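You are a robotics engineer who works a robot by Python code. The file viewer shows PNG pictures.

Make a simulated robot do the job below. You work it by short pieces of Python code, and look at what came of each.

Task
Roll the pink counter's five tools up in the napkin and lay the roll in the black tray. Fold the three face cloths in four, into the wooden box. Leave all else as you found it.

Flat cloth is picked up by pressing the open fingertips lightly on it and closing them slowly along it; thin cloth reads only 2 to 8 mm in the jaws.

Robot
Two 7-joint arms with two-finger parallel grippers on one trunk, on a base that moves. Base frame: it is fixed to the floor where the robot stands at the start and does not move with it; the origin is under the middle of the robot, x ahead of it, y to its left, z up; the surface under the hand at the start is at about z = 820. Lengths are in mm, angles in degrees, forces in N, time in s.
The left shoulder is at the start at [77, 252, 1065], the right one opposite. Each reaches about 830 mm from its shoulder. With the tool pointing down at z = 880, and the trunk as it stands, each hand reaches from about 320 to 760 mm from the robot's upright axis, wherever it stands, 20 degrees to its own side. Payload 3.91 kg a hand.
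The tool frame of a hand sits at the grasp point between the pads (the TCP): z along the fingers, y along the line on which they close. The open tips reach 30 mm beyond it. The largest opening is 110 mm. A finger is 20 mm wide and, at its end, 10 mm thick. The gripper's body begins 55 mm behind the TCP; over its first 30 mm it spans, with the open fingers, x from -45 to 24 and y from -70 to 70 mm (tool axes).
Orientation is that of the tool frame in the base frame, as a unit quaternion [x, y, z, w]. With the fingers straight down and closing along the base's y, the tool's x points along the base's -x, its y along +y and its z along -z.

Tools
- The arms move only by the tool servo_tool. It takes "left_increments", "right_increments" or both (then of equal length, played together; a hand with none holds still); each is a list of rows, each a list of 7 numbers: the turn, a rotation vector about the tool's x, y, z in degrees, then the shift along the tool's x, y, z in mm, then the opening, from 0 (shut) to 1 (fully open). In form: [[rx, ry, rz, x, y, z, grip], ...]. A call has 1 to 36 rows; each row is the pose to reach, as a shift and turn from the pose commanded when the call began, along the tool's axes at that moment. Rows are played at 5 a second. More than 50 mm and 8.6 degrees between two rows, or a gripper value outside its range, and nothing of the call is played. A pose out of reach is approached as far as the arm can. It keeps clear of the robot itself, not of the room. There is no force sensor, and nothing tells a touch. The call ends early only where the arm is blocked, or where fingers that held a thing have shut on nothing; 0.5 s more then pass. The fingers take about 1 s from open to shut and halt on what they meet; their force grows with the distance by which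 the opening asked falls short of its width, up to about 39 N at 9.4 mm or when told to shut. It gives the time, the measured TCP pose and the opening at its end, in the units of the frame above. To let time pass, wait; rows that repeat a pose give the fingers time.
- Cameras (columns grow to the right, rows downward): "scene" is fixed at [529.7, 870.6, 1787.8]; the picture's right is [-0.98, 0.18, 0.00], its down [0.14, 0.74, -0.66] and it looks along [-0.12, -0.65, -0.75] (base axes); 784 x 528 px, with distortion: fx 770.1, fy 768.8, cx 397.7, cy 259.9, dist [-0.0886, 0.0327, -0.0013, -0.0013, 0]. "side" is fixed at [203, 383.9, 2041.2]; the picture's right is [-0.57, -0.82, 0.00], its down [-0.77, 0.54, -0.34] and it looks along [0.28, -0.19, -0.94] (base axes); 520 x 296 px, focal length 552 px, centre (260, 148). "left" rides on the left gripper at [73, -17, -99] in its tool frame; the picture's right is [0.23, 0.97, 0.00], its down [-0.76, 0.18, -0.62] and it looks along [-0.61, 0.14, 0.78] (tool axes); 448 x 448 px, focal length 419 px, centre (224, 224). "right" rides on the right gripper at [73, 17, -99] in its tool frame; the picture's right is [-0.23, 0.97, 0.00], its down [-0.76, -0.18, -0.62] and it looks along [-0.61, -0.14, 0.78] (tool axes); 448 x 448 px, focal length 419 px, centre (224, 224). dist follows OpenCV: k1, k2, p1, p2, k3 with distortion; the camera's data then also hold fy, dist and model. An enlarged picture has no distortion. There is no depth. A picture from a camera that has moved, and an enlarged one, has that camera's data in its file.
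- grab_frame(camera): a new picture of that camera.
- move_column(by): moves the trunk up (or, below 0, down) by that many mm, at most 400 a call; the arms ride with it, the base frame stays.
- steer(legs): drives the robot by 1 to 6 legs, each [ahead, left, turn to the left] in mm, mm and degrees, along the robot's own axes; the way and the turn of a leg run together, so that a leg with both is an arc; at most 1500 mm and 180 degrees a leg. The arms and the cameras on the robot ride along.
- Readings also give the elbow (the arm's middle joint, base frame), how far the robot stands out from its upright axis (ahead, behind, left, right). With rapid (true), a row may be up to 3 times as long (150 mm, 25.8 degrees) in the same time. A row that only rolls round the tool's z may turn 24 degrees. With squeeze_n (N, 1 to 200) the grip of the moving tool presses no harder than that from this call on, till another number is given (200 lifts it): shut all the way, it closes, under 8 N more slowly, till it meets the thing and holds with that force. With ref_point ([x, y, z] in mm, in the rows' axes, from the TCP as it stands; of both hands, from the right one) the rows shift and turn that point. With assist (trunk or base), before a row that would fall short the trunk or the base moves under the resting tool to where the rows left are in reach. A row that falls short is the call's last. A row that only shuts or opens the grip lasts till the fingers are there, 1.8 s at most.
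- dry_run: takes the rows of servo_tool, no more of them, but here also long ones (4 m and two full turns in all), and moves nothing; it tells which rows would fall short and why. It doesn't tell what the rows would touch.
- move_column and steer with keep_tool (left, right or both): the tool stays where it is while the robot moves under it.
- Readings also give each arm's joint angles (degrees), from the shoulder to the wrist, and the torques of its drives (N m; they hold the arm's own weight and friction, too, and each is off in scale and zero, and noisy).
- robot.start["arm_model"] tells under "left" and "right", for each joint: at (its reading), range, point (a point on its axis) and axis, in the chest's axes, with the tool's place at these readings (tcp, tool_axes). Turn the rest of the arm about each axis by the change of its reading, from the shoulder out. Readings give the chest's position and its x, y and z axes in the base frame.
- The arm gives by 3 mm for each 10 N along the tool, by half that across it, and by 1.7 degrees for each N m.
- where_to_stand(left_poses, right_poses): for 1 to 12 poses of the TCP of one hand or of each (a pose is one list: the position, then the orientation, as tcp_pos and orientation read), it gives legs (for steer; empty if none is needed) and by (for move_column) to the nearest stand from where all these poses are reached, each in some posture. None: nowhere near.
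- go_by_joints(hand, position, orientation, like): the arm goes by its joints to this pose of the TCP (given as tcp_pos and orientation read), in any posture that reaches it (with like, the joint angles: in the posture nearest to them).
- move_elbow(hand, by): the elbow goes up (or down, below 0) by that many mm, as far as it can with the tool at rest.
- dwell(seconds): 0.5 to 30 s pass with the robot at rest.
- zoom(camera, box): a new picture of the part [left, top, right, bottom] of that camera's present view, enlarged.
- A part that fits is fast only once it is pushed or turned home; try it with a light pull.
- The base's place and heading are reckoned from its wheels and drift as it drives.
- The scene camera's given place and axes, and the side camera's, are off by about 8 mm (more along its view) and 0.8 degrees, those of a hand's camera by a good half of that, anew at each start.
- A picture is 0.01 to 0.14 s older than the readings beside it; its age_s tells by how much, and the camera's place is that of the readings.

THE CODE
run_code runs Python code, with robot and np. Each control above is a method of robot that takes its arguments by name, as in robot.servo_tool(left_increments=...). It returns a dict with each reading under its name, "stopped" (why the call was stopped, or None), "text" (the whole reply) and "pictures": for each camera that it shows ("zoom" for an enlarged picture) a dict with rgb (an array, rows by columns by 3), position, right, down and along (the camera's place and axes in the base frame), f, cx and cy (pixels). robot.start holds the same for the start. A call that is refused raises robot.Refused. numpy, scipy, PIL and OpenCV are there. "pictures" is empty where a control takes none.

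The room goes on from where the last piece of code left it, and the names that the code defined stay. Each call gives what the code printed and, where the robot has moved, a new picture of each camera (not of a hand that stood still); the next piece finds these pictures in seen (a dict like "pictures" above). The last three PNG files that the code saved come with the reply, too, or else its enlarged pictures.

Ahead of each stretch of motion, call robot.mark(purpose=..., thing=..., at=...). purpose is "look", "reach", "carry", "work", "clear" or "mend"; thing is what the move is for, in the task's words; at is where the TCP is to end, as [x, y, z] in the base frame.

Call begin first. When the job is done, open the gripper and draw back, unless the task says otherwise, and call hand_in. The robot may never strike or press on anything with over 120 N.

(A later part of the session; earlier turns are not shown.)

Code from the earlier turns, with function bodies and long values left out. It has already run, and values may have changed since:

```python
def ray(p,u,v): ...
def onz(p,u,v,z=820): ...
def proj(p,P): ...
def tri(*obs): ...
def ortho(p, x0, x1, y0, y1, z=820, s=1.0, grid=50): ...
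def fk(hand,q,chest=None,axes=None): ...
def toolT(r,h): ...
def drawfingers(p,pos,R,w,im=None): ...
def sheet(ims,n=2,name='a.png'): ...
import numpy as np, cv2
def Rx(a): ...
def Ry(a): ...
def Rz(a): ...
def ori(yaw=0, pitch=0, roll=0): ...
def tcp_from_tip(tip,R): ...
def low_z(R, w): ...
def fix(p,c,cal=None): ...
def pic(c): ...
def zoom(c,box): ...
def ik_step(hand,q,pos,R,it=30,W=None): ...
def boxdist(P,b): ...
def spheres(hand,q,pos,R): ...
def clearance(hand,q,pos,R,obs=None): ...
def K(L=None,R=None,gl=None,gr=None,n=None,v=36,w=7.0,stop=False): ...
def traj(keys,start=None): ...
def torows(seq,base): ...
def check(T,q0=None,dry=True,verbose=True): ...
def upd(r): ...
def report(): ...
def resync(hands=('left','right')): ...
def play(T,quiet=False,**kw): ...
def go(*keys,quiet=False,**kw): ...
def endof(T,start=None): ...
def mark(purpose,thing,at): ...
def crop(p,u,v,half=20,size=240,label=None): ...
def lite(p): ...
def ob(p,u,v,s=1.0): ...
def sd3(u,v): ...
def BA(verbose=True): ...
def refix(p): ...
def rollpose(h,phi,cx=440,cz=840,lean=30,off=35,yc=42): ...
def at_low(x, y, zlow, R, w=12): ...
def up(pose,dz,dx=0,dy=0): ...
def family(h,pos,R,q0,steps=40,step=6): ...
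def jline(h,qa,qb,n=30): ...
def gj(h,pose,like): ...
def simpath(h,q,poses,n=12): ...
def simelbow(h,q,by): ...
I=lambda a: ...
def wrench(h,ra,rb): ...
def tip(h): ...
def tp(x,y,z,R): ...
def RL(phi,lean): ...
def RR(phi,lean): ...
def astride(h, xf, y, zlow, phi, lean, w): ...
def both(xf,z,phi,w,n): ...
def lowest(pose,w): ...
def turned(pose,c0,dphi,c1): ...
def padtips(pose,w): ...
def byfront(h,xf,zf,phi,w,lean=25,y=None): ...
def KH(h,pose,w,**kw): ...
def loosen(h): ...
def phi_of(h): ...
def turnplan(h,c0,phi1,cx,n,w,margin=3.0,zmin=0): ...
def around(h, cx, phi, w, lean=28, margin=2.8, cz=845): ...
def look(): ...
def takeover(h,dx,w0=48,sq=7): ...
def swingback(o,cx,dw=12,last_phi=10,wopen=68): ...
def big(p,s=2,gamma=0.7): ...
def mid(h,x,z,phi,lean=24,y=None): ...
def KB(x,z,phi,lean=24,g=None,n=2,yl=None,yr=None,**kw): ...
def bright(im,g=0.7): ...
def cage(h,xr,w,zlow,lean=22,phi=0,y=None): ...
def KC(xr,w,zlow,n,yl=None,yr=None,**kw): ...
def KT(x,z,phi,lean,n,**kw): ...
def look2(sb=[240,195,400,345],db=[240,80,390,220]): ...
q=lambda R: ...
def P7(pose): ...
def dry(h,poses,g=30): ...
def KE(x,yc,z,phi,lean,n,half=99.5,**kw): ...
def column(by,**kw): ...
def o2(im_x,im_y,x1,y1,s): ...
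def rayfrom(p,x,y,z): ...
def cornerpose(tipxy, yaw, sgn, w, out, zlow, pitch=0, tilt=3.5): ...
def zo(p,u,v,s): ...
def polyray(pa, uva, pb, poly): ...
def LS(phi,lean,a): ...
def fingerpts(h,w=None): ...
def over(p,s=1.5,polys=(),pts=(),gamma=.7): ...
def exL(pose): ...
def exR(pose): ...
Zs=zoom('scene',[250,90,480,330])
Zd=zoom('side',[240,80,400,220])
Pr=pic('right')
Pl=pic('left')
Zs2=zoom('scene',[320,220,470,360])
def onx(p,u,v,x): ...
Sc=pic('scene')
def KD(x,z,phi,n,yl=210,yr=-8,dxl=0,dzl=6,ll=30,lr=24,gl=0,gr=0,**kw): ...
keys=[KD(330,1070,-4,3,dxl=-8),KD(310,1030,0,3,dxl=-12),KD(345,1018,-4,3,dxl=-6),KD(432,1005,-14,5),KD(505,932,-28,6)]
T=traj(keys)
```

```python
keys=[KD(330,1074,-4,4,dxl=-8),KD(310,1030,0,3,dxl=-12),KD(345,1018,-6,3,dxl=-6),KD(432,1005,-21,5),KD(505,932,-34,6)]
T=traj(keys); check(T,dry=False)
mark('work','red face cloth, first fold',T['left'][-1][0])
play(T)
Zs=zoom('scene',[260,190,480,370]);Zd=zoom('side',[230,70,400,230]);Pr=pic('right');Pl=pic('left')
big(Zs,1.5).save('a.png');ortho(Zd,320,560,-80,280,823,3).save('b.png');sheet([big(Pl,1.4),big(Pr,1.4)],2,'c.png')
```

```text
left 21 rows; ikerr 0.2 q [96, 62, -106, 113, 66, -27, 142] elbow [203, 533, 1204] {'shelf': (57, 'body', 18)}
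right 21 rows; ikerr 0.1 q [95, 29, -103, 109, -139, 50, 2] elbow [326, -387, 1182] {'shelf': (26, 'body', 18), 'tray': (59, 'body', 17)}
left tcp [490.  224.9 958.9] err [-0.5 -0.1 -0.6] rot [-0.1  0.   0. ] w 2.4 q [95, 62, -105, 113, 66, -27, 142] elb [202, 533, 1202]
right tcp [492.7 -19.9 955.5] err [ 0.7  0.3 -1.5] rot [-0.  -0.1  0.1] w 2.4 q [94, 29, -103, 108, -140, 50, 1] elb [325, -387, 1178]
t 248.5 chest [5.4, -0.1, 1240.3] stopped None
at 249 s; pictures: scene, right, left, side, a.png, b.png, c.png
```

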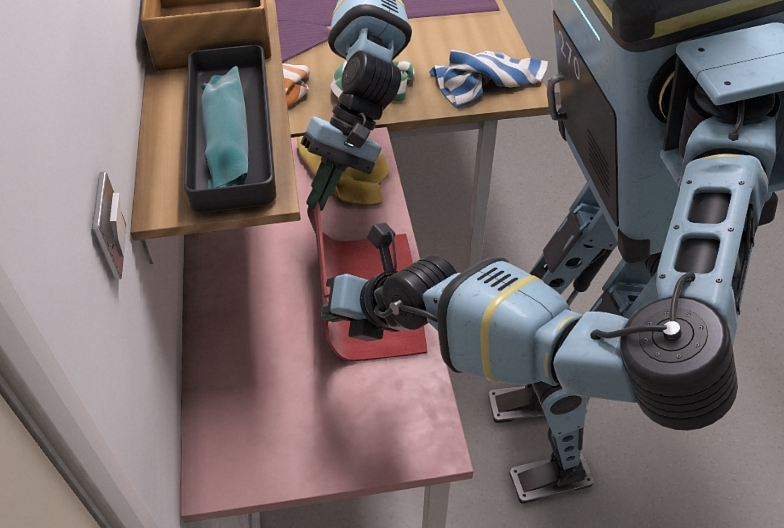

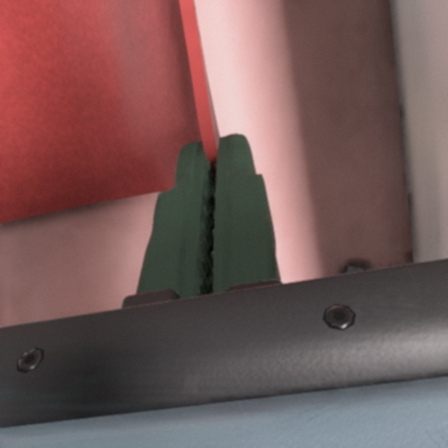

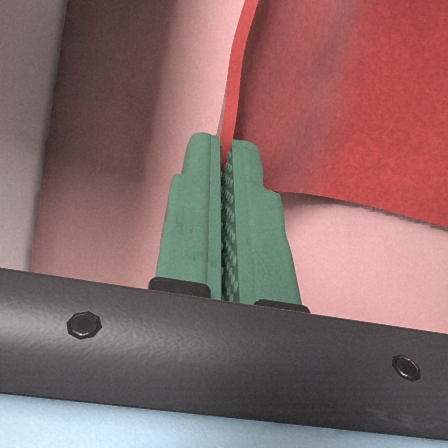

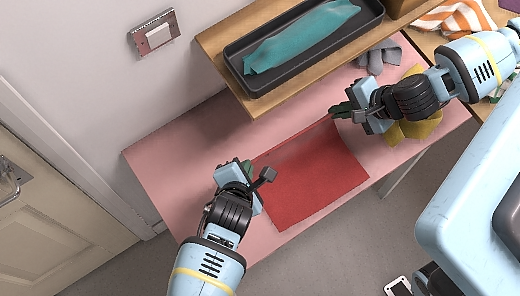

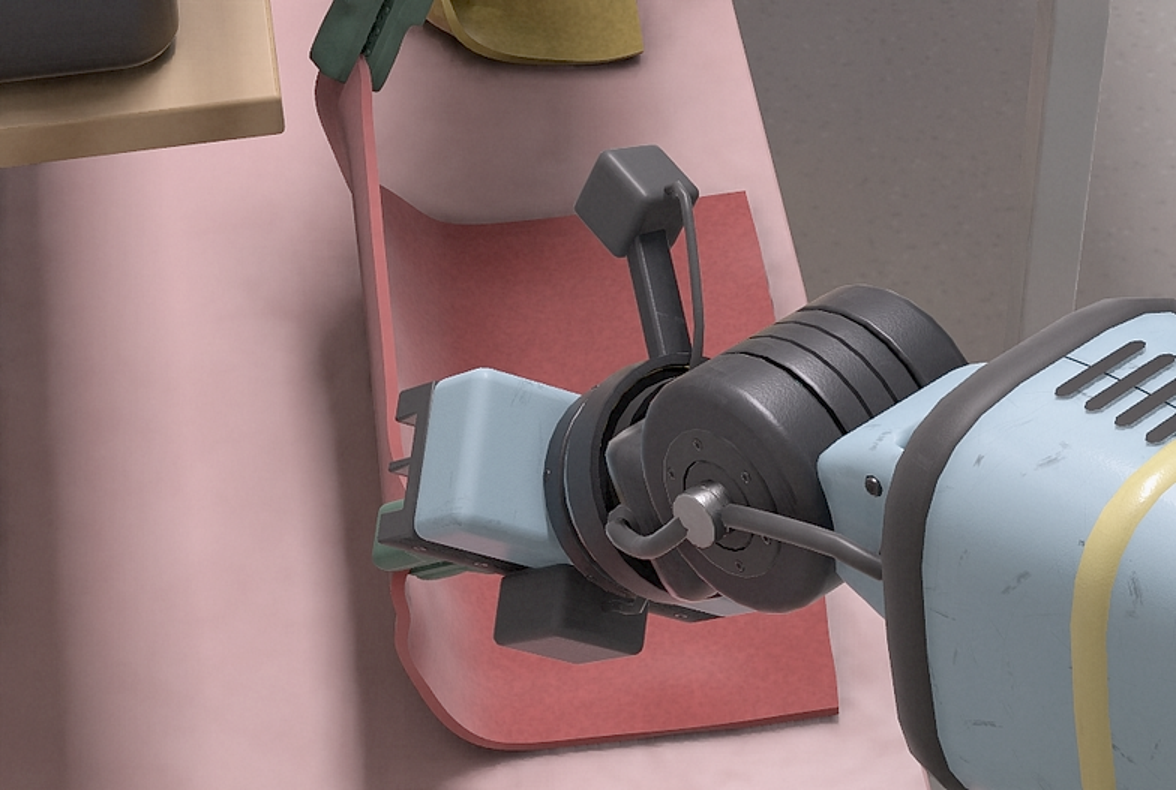

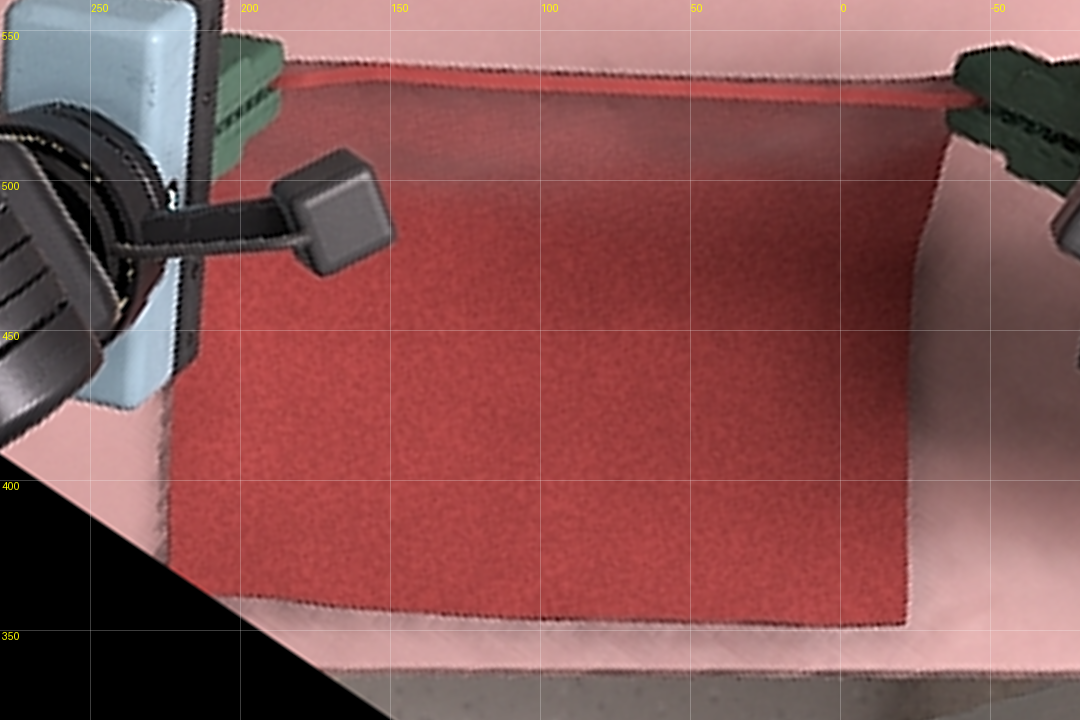

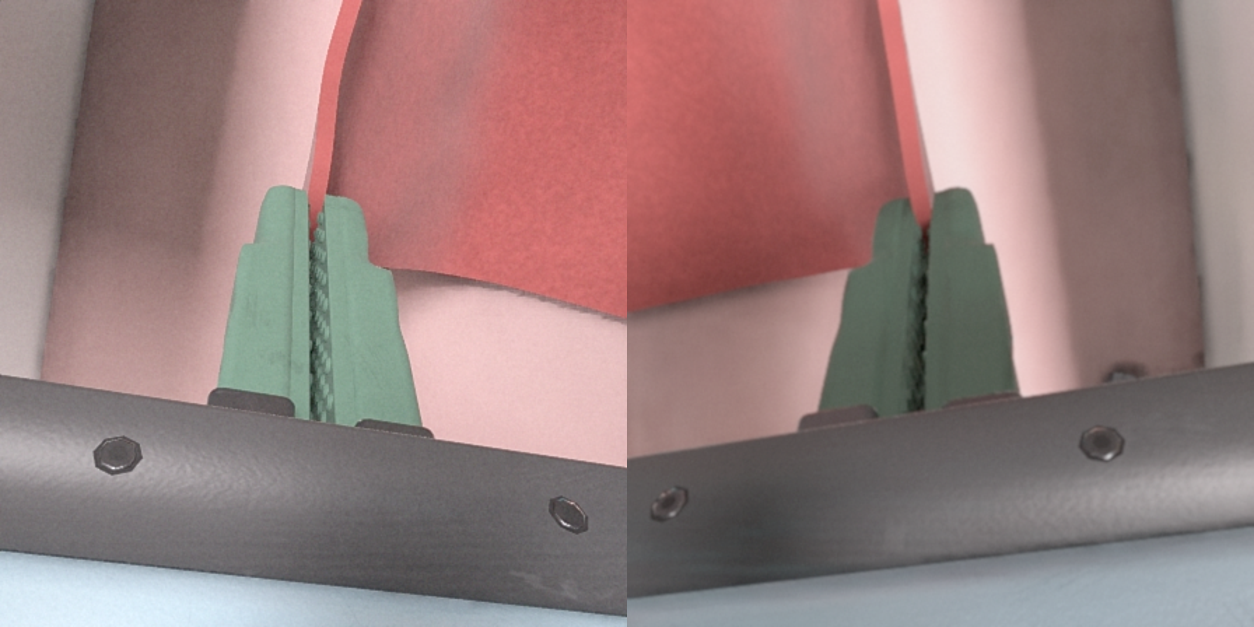

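```python
keys=[KD(468,934,-36,3,dxl=2),KD(418,908,-39,4,dxl=4,dzl=4),KD(383,870,-42,3,dxl=6,dzl=2),KD(367,839,-44,3,dxl=7,dzl=0,yl=211)]
T=traj(keys); check(T)
for h in ('left','right'):
    p,R,g=T[h][-1]
    print(h,[round(min((p+R@np.array([a,s*(w/2+t),z]))[2] for a in(-10,10) for s in(-1,1) for t,z in((7,30),(10,25),(15,11))),1) for w in (3,12,16)])
```

```text
left 13 rows; ikerr 0.0 q [35, 70, -69, 126, 3, -25, 169] elbow [87, 554, 1107] {'counter': (40, 'body', 12)}
right 13 rows; ikerr 31.6 q [111, -7, -147, 122, -164, 68, 70] elbow [354, -196, 1255] {'shelf': (38, 'body', 0), 'counter': (53, 'body', 12)}
dry: right hand would fall short: row 8, 9, 10, 11, 12, 13 (row 8: joint 5 at its end (1 is at the shoulder); short by 7.0 mm and 1.0 degrees; another posture of the arm reaches the last pose; with assist the robot looks for a place from which the rows are in reach)
left [np.float64(829.5), np.float64(826.4), np.float64(825.0)]
right [np.float64(832.5), np.float64(829.3), np.float64(828.0)]
at 249 s; pictures: scene, side
```

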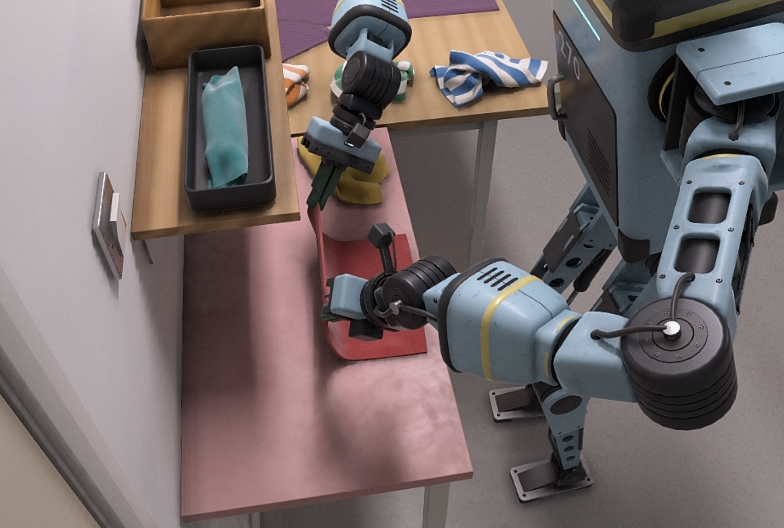

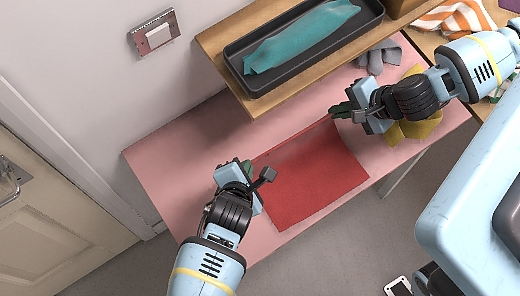

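```python
for phi,lr in [(-20,24),(-25,24),(-30,24),(-35,24),(-30,32),(-35,32),(-40,32),(-35,40),(-44,40)]:
    keys=[KD(468,934,(-34*2+phi)/3,3,dxl=2,lr=24+(lr-24)*.3),KD(418,908,(-34+2*phi)/3,4,dxl=4,dzl=4,lr=24+(lr-24)*.7),KD(383,870,phi,3,dxl=6,dzl=2,lr=lr),KD(367,839,phi,3,dxl=7,dzl=0,yl=211,lr=lr)]
    T=traj(keys); print(phi,lr); check(T)
print([ (j['range']) for j in robot.start['arm_model']['right']['joints']] if 'joints' in robot.start['arm_model']['right'] else robot.start['arm_model']['right'])
```

```text
-20 24
left 13 rows; ikerr 0.2 q [84, 67, -111, 122, 55, -27, 152] elbow [168, 547, 1173] {'counter': (57, 'body', 12)}
right 13 rows; ikerr 0.2 q [83, 30, -107, 119, -146, 55, 12] elbow [305, -393, 1119] {'shelf': (34, 'body', 0)}
dry: every row is in reach
-25 24
left 13 rows; ikerr 0.2 q [79, 68, -107, 124, 42, -26, 159] elbow [156, 551, 1165] {'counter': (53, 'body', 12)}
right 13 rows; ikerr 0.2 q [80, 30, -108, 121, -154, 58, 15] elbow [300, -394, 1109] {'shelf': (35, 'body', 0)}
dry: every row is in reach
-30 24
left 13 rows; ikerr 0.1 q [70, 70, -101, 125, 30, -26, 164] elbow [141, 554, 1153] {'counter': (50, 'body', 12)}
right 13 rows; ikerr 0.2 q [77, 30, -107, 122, -162, 61, 16] elbow [292, -395, 1095] {'shelf': (36, 'body', 0)}
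dry: every row is in reach
-35 24
left 13 rows; ikerr 0.2 q [59, 71, -91, 126, 20, -26, 167] elbow [124, 556, 1138] {'counter': (46, 'body', 12)}
right 13 rows; ikerr 15.5 q [77, 31, -107, 122, -164, 63, 14] elbow [289, -399, 1094] {'shelf': (37, 'body', 0), 'counter': (59, 'body', 12)}
dry: right hand would fall short: row 11, 12, 13 (row 11: joint 5 at its end (1 is at the shoulder); short by 14.0 mm and 0.0 degrees; another posture of the arm reaches the last pose; with assist the robot looks for a place from which the rows are in reach)
-30 32
left 13 rows; ikerr 0.1 q [70, 70, -101, 125, 30, -26, 164] elbow [141, 554, 1153] {'counter': (50, 'body', 12)}
right 13 rows; ikerr 0.1 q [64, 37, -94, 122, -162, 52, 2] elbow [244, -427, 1054] {'shelf': (36, 'body', 0), 'counter': (51, 'body', 12)}
dry: every row is in reach
-35 32
left 13 rows; ikerr 0.2 q [59, 71, -91, 126, 20, -26, 167] elbow [124, 556, 1138] {'counter': (46, 'body', 12)}
right 13 rows; ikerr 0.6 q [16, 20, -42, 122, -164, 64, -51] elbow [62, -346, 917] {'shelf': (37, 'body', 0), 'counter': (48, 'body', 12)}
dry: every row is in reach
-40 32
left 13 rows; ikerr 0.2 q [46, 70, -79, 126, 10, -26, 169] elbow [104, 556, 1121] {'counter': (43, 'body', 12)}
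right 13 rows; ikerr 8.7 q [2, 6, -27, 122, -164, 62, -76] elbow [-12, -274, 904] {'shelf': (38, 'body', 0), 'counter': (45, 'body', 12)}
dry: right hand would fall short: row 9, 10, 11, 12, 13 (row 9: joint 5 at its end (1 is at the shoulder); short by 5.0 mm and 0.0 degrees; another posture of the arm reaches the last pose; with assist the robot looks for a place from which the rows are in reach)
-35 40
left 13 rows; ikerr 0.2 q [59, 71, -91, 126, 20, -26, 167] elbow [124, 556, 1138] {'counter': (46, 'body', 12)}
right 13 rows; ikerr 0.2 q [45, 39, -76, 120, -163, 42, -18] elbow [176, -441, 1005] {'shelf': (37, 'body', 0), 'counter': (36, 'body', 12)}
dry: every row is in reach
-44 40
left 13 rows; ikerr 0.2 q [35, 70, -69, 126, 3, -25, 169] elbow [87, 554, 1107] {'counter': (40, 'body', 12)}
right 13 rows; ikerr 0.2 q [18, 29, -48, 121, -163, 44, -49] elbow [68, -396, 937] {'shelf': (39, 'body', 0), 'counter': (30, 'body', 12)}
dry: every row is in reach
{'at': [126.45, 16.79, -76.02, 105.23, -81.96, 103.49, -89.91], 'range': [[-66.0, 170.0], [-23.0, 147.0], [-147.0, 147.0], [2.0, 144.0], [-164.0, 164.0], [-115.0, 115.0], [-172.0, 172.0]], 'point': [[20.0, -182.0, 0.0], [20.0, -252.0, 0.0], [96.9, -280.8, 56.8], [278.7, -320.3, 200.1], [289.6, -225.7, 239.0], [263.8, -22.6, 280.5], [293.2, -22.6, 234.0]], 'axis': [[0.0, -1.0, 0.0], [0.5941, 0.0, -0.8044], [0.7701, -0.2888, 0.5688], [-0.6327, -0.2313, 0.7391], [-0.1232, 0.9723, 0.1988], [-0.8456, 0.002, -0.5339], [0.5339, 0.0006, -0.8456]], 'slides': [False, False, False, False, False, False, False], 'tcp': [365.3, -22.5, 119.9], 'tool_axes': [[-0.8456, 0.0036, -0.5339], [0.0027, 1.0, 0.0024], [0.5339, 0.0006, -0.8456]]}
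at 249 s; pictures: scene, side
```

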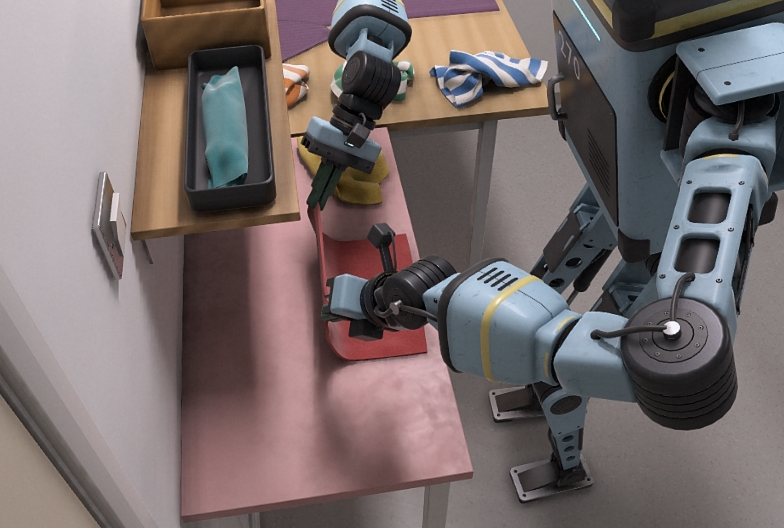

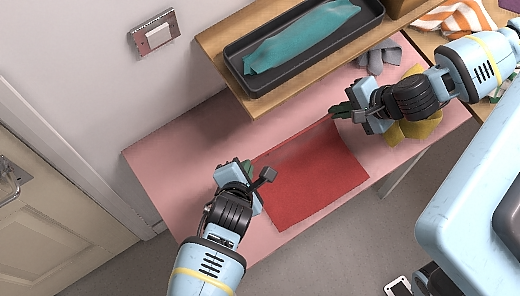

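```python
def KD2(xl,xr,zl,zr,pl,pr,n,yl=210,yr=-8,ll=30,lr=24,gl=0,gr=0,al=180,**kw):
    return K(L=tp(xl,yl,zl,LS(pl,ll,al)),R=tp(xr+2.3,yr,zr+2.3,RR(pr,lr)),gl=gl,gr=gr,n=n,**kw)
keys=[KD2(470,468,940,934,-34,-32,3),KD2(422,418,912,908,-34,-30,4,lr=26),KD2(389,383,872,870,-35,-29,3,lr=27),KD2(373,366,838,837,-35,-28,3,yl=211,lr=27)]
T=traj(keys); check(T)
mark('work','red face cloth, first fold',T['left'][-1][0])
play(T)
Zs=zoom('scene',[280,200,480,380]);Zd=zoom('side',[240,85,410,245]);Pr=pic('right');Pl=pic('left')
big(Zs,1.5).save('a.png');ortho(Zd,320,560,-80,280,826,3).save('b.png');sheet([big(Pl,1.4),big(Pr,1.4)],2,'c.png')
```

```text
left 13 rows; ikerr 0.2 q [58, 71, -90, 126, 19, -26, 168] elbow [123, 556, 1137] {'counter': (46, 'body', 12)}
right 13 rows; ikerr 0.1 q [76, 32, -105, 121, -160, 56, 13] elbow [284, -406, 1092] {'shelf': (36, 'body', 0), 'counter': (58, 'body', 12)}
dry: every row is in reach
left tcp [357.  224.8 859. ] err [-1.1 -1.2 -0.3] rot [-0.1  0.1  0.1] w 2.4 q [52, 70, -84, 126, 22, -27, 164] elb [116, 555, 1129]
right tcp [356.3 -22.1 861. ] err [ 0.5 -0.5 -1.9] rot [-0.  -0.1  0.1] w 2.4 q [78, 32, -109, 121, -161, 55, 16] elb [291, -403, 1102]
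t 251.9 chest [5.1, -0.2, 1240.6] stopped None
at 252 s; pictures: scene, right, left, side, a.png, b.png, c.png
```

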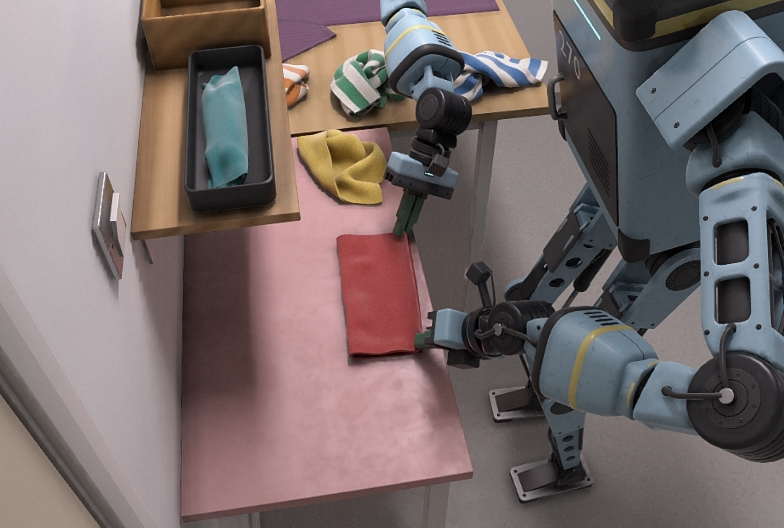

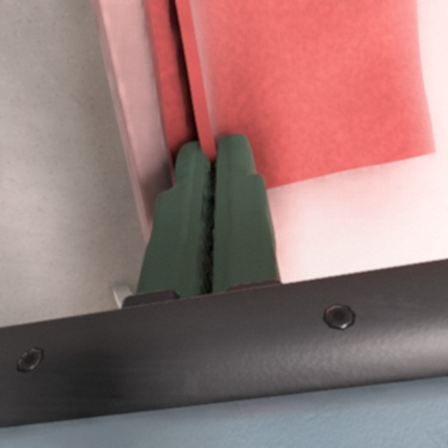

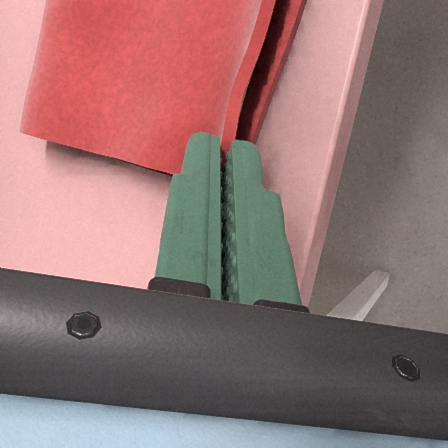

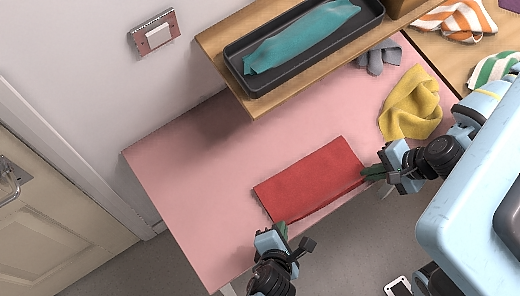

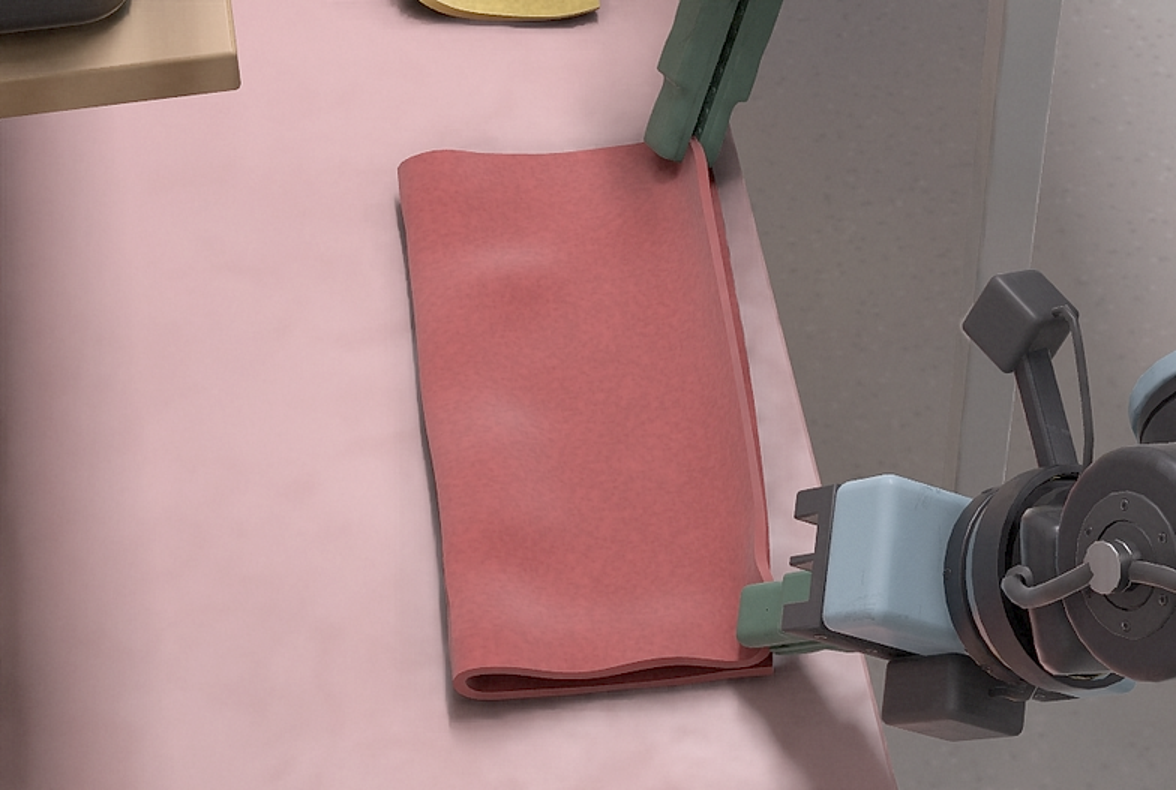

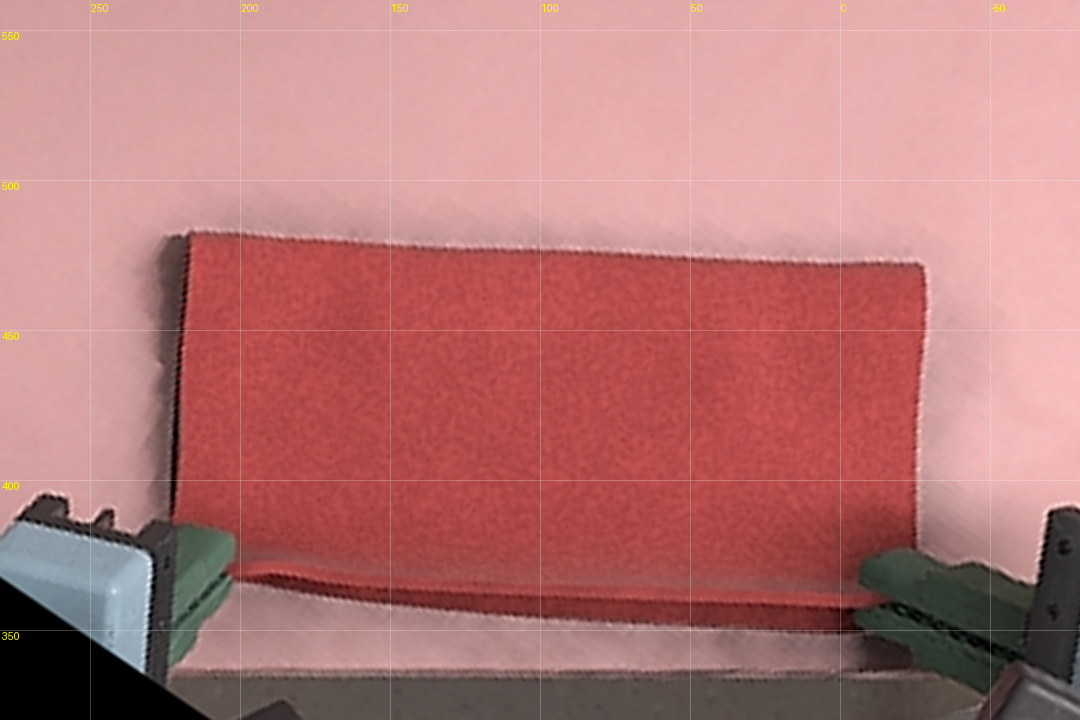

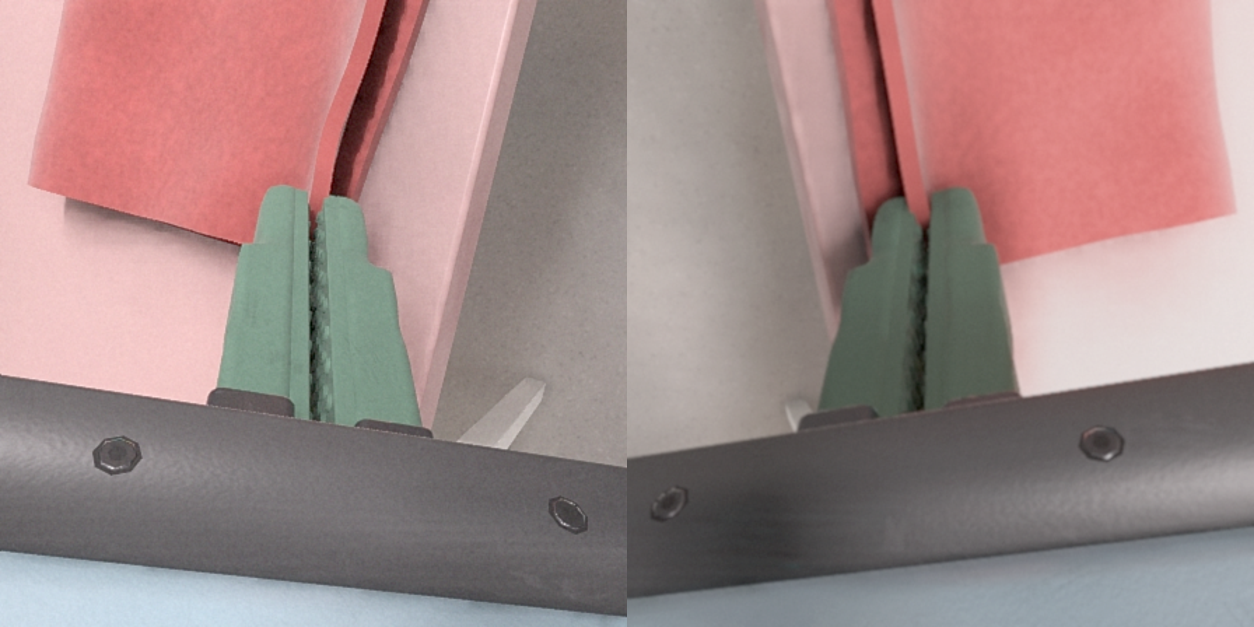

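```python
loosen('left');loosen('right')
Rp=ori(-2.3,0)
keys=[KD2(373,366,839,838,-35,-28,2,yl=211,lr=27,gl=14,gr=14),
      KD2(364,358,852,852,-33,-27,2,yl=238,yr=-34,lr=27,gl=18,gr=18)]
mark('clear','red face cloth',keys[-1]['R'][0] if isinstance(keys[-1],dict) and 'R' in keys[-1] else tp(358,-34,852,RR(-27,27))[0])
keys+=[K(L=tp(372,300,910,LS(-20,38,180)),R=tp(385,10,890,ori(-48,8)),gl=30,gr=36,n=7),
       K(L=tp(380,330,950,LS(-10,45,180)),R=tp(418,97,862,Rp),gl=40,gr=50,n=7)]
T=traj(keys); check(T)
for h in T: print(h,[round(lowest(r[:2],r[2])) for r in T[h]])
```

```text
left 20 rows; ikerr 0.2 q [78, 85, -87, 108, 129, -52, 86] elbow [80, 580, 1212] {'counter': (46, 'body', 0)}
right 20 rows; ikerr 0.2 q [96, -7, -109, 74, -92, 70, -96] elbow [348, -185, 1186] {'shelf': (57, 'fore', 19), 'counter': (58, 'body', 0)}
dry: every row is in reach
left [828, 827, 832, 839, 845, 852, 858, 865, 871, 878, 884, 890, 897, 903, 910, 918, 925, 931, 935, 938]
right [830, 830, 835, 843, 848, 854, 860, 867, 874, 880, 884, 887, 889, 887, 883, 878, 873, 868, 864, 862]
at 252 s; pictures: scene, side
```

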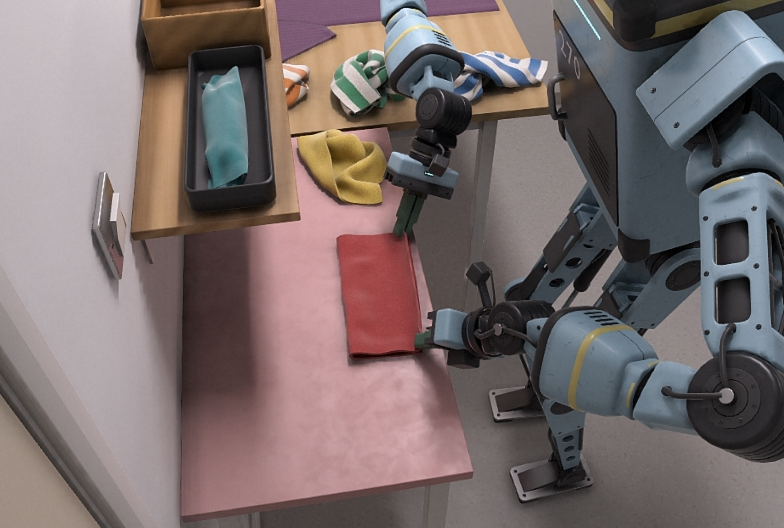

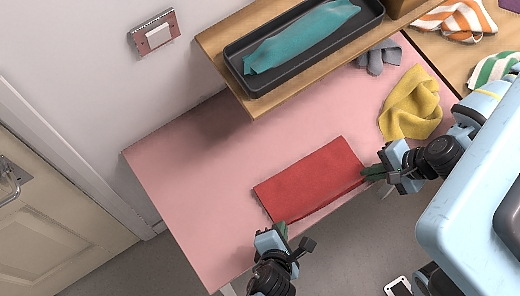

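```python
mark('clear','red face cloth',tp(358,-34,854,RR(-27,27))[0])
play(traj([KD2(373,366,839,838,-35,-28,2,yl=211,lr=27,gl=14,gr=14),KD2(364,358,856,856,-33,-27,2,yl=240,yr=-36,lr=27,gl=18,gr=18)]),quiet=True)
mark('reach','red face cloth, middle of the strip',tp(418,97,862,Rp)[0])
play(traj([K(L=tp(372,300,910,LS(-20,38,180)),R=tp(385,15,885,ori(-48,8)),gl=30,gr=36,n=7),
       K(L=tp(380,330,950,LS(-10,45,180)),R=tp(418,97,862,Rp),gl=40,gr=50,n=7)]))
Zs=zoom('scene',[280,200,480,380]);Zd=zoom('side',[240,85,410,245]);Pr=pic('right')
big(Zs,1.5).save('a.png');ortho(Zd,320,560,-80,280,826,3).save('b.png');ortho(Pr,320,560,-80,280,828,3).save('c.png')
```

```text
left tcp [375.1 350.8 971.5] err [-1.2 -0.4  0.6] rot [-0.2  0.1  0.4] w 40.1 q [67, 85, -75, 109, 128, -52, 87] elb [76, 581, 1207]
right tcp [418.6  96.8 890.4] err [ 0.6 -0.2 -1.6] rot [ 0.1 -0.1  0. ] w 50.3 q [96, -6, -108, 74, -93, 71, -96] elb [348, -187, 1182]
t 257.4 chest [5.8, -0.0, 1239.6] stopped None
at 257 s; pictures: scene, right, left, side, a.png, b.png, c.png
```

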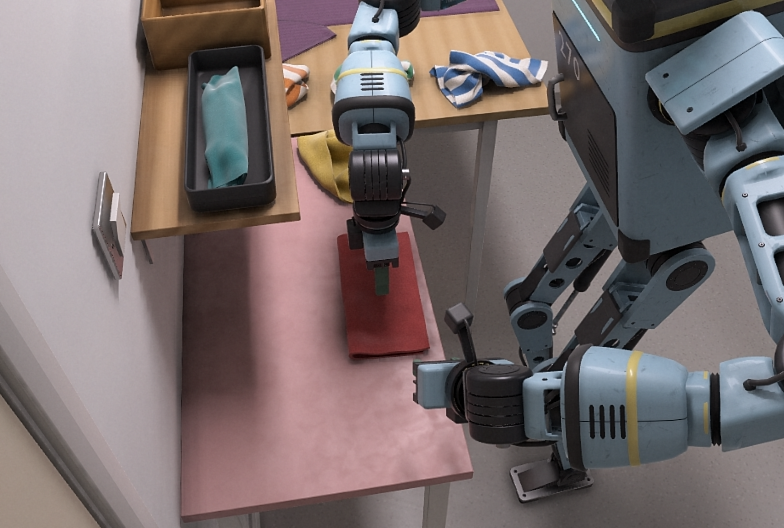

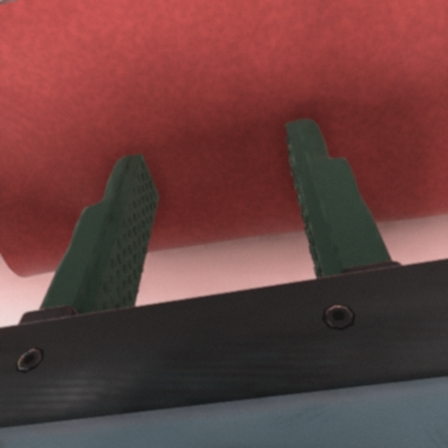

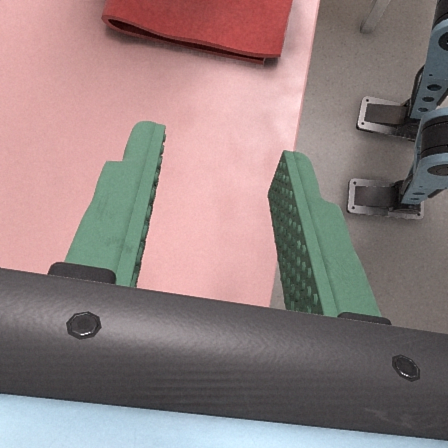

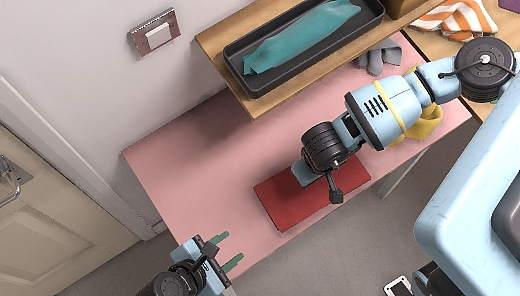

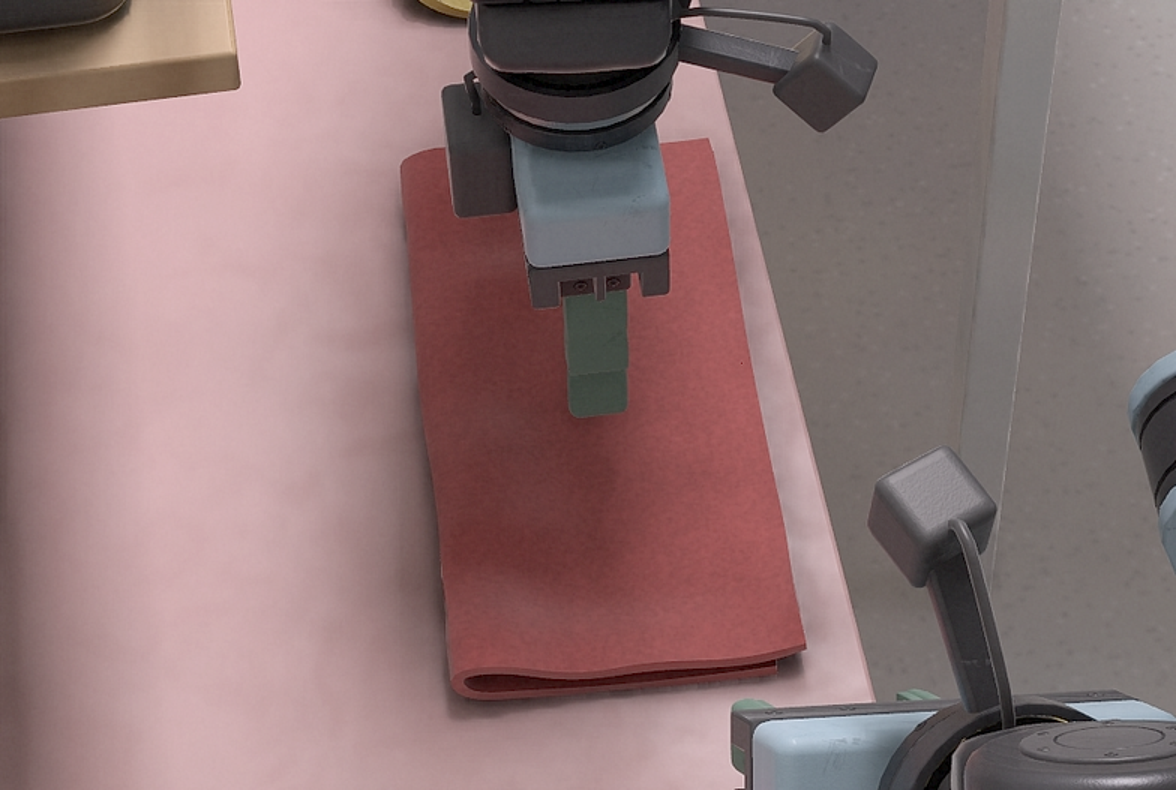

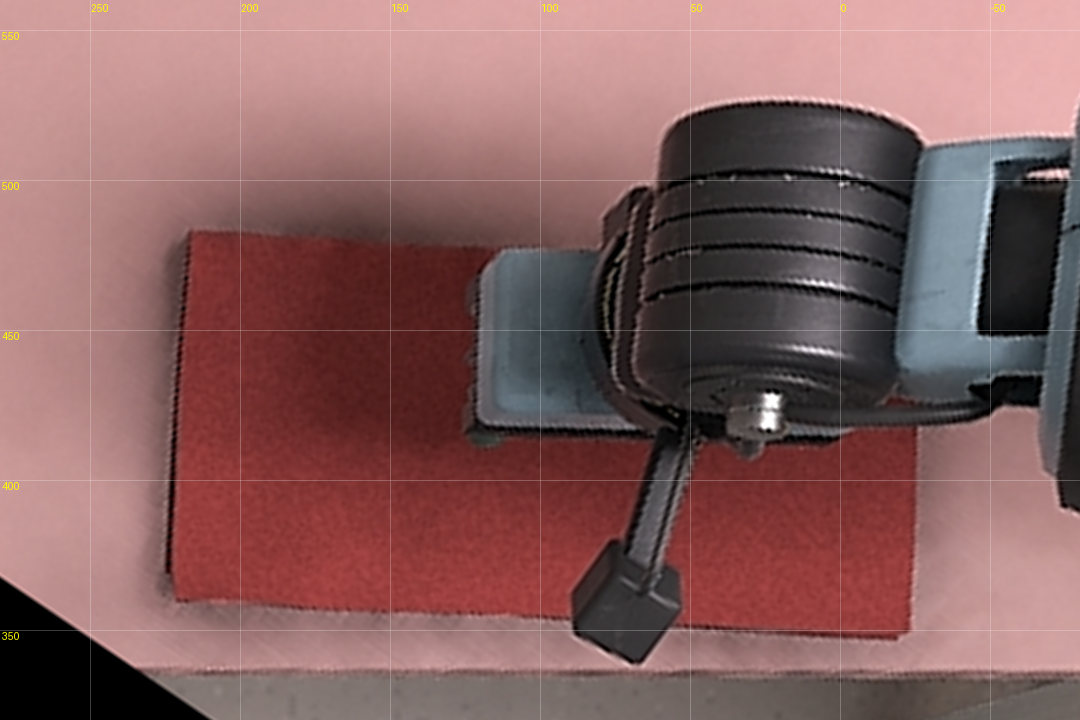

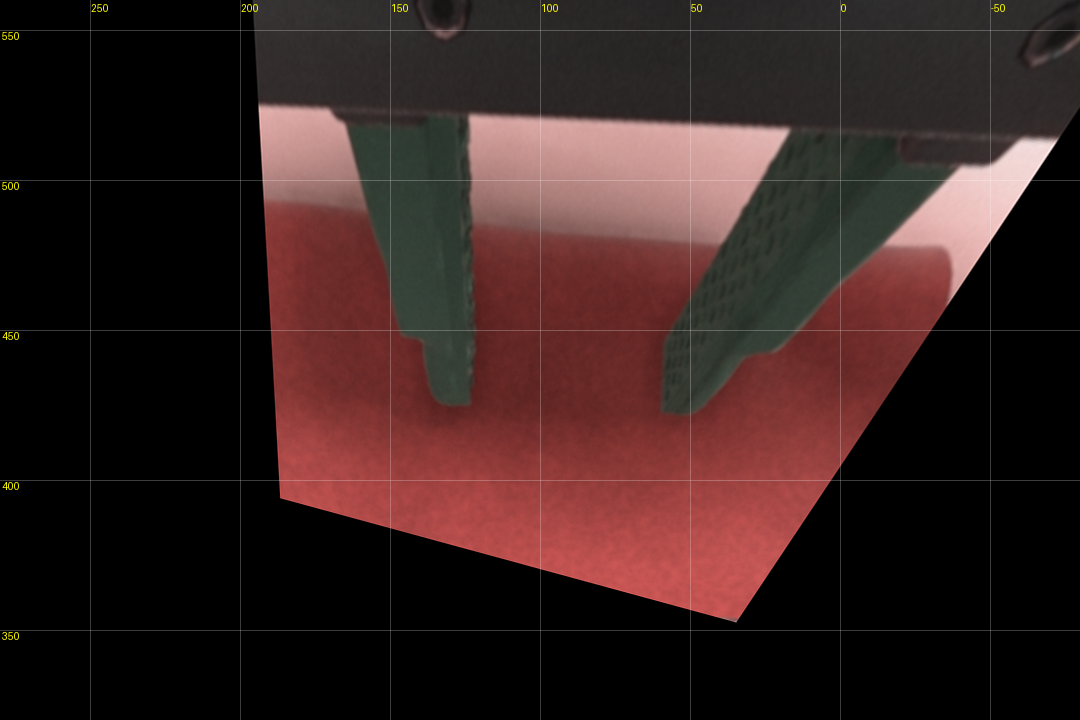

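```python
P0=tp(418,97.5,825.5,Rp)
mark('reach','red face cloth, middle of the strip',P0[0])
play(traj([K(R=up(P0,8),gr=50,n=2),K(R=P0,gr=50,n=2,stop=True)]))
play(traj([K(R=P0,gr=8,n=9),K(R=P0,gr=0,n=2)]),squeeze_n=30)
Zs=zoom('scene',[300,220,460,370]);Pr=pic('right');Pl=pic('left')
big(Zs,1.5).save('a.png');big(zoom('left',[60,0,330,130]),2).save('b.png')
```

```text
left tcp [373.9 350.4 971.4] err [-2.4 -0.8  0.5] rot [-0.1  0.   0.4] w 40.1 q [67, 85, -75, 109, 128, -52, 87] elb [76, 581, 1207]
right tcp [419.1  96.5 858.7] err [ 1.1 -1.   3.2] rot [ 0.1 -0.2 -0.2] w 50.3 q [92, -8, -110, 70, -95, 69, -97] elb [343, -180, 1162]
t 258.5 chest [4.6, -0.5, 1240.3] stopped None
left tcp [374.  350.6 971.5] err [-2.3 -0.6  0.6] rot [-0.1  0.   0.4] w 40.1 q [67, 85, -75, 109, 128, -52, 87] elb [76, 581, 1207]
right tcp [419.7  97.7 859. ] err [1.7 0.2 3.5] rot [ 0.3 -0.1 -0.2] w 7.1 q [92, -8, -110, 70, -94, 69, -97] elb [343, -180, 1162]
t 261.0 chest [4.8, -0.3, 1240.0] stopped None
at 261 s; pictures: scene, right, side, a.png, b.png
```

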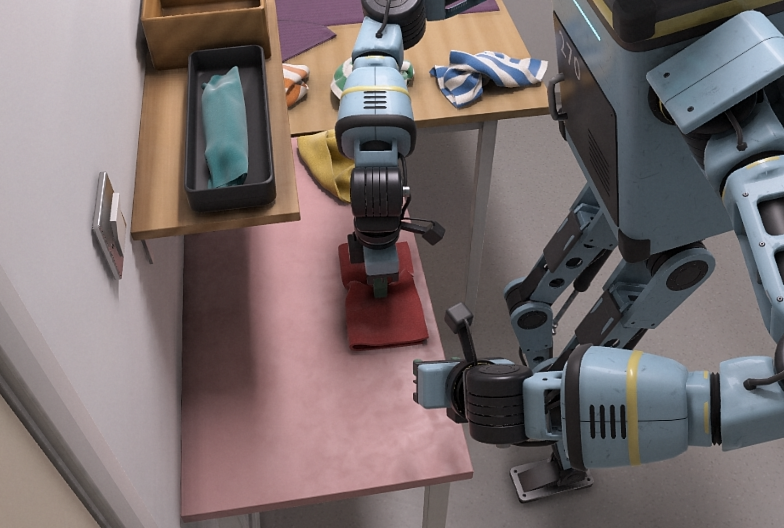

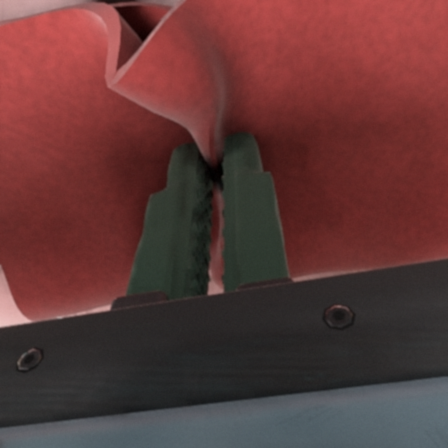

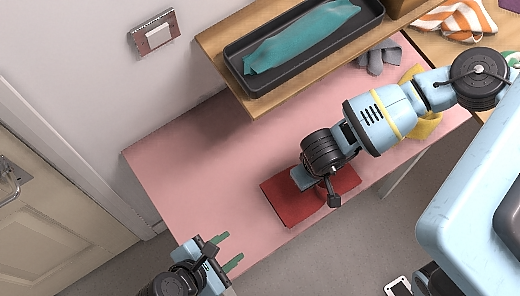

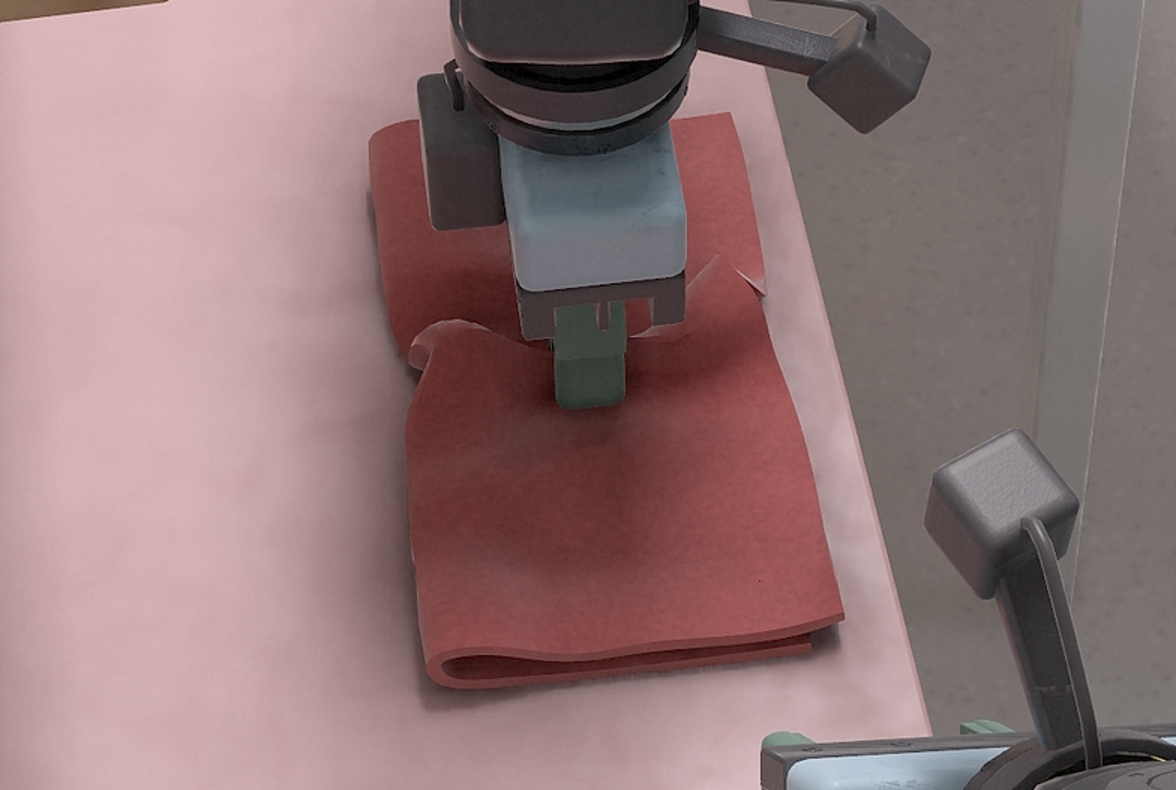

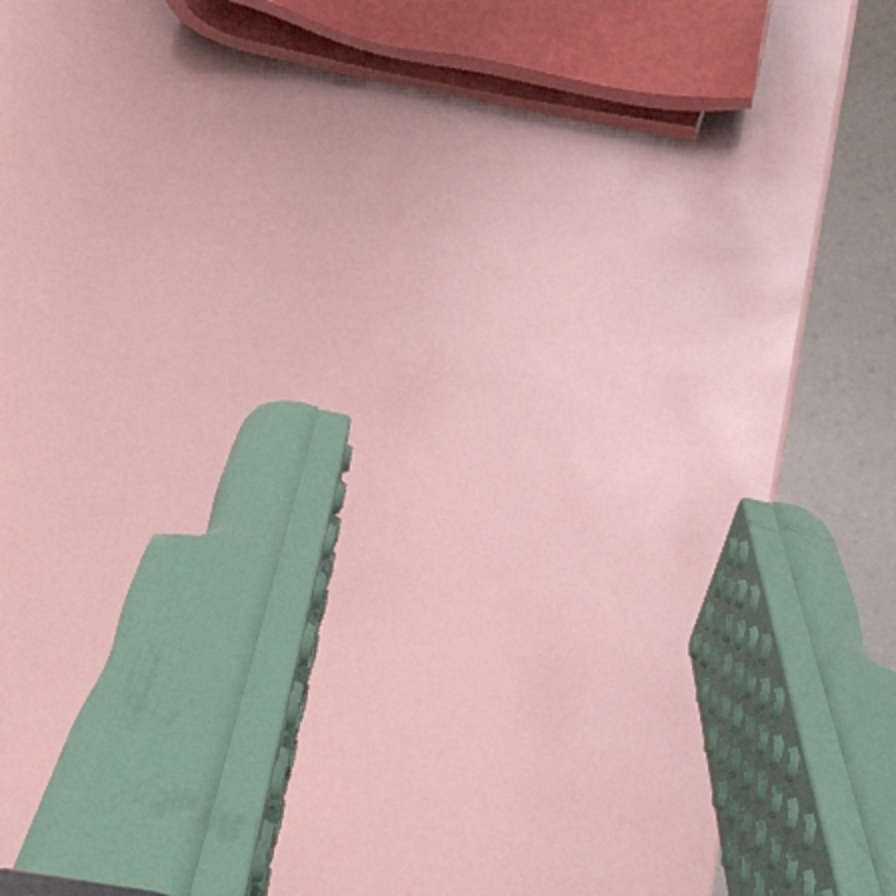

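```python
P1=tp(420,85,1010,ori(-1,0))
mark('work','red face cloth, second fold',P1[0])
play(traj([K(R=up(P0,40),gr=0,n=3),K(R=P1,gr=0,n=6)]))
Zs=zoom('scene',[290,170,470,340]);Zd=zoom('side',[240,85,410,245]);Pr=pic('right');Pl=pic('left')
big(Zs,1.5).save('a.png');big(Zd,2).save('b.png');sheet([big(Pl,1.4),big(Pr,1.4)],2,'c.png')
```

```text
left tcp [374.9 350.8 970.8] err [-1.4 -0.4 -0.1] rot [-0.1  0.   0.4] w 40.1 q [67, 85, -75, 109, 128, -52, 87] elb [76, 581, 1207]
right tcp [ 420.5   85.  1038.5] err [ 0.5  0.  -1.5] rot [-0.2  0.2 -0. ] w 6.1 q [110, -2, -99, 83, -82, 82, -96] elb [355, -214, 1267]
t 263.2 chest [5.7, 0.2, 1239.7] stopped None
at 264 s; pictures: scene, right, side, a.png, b.png, c.png
```

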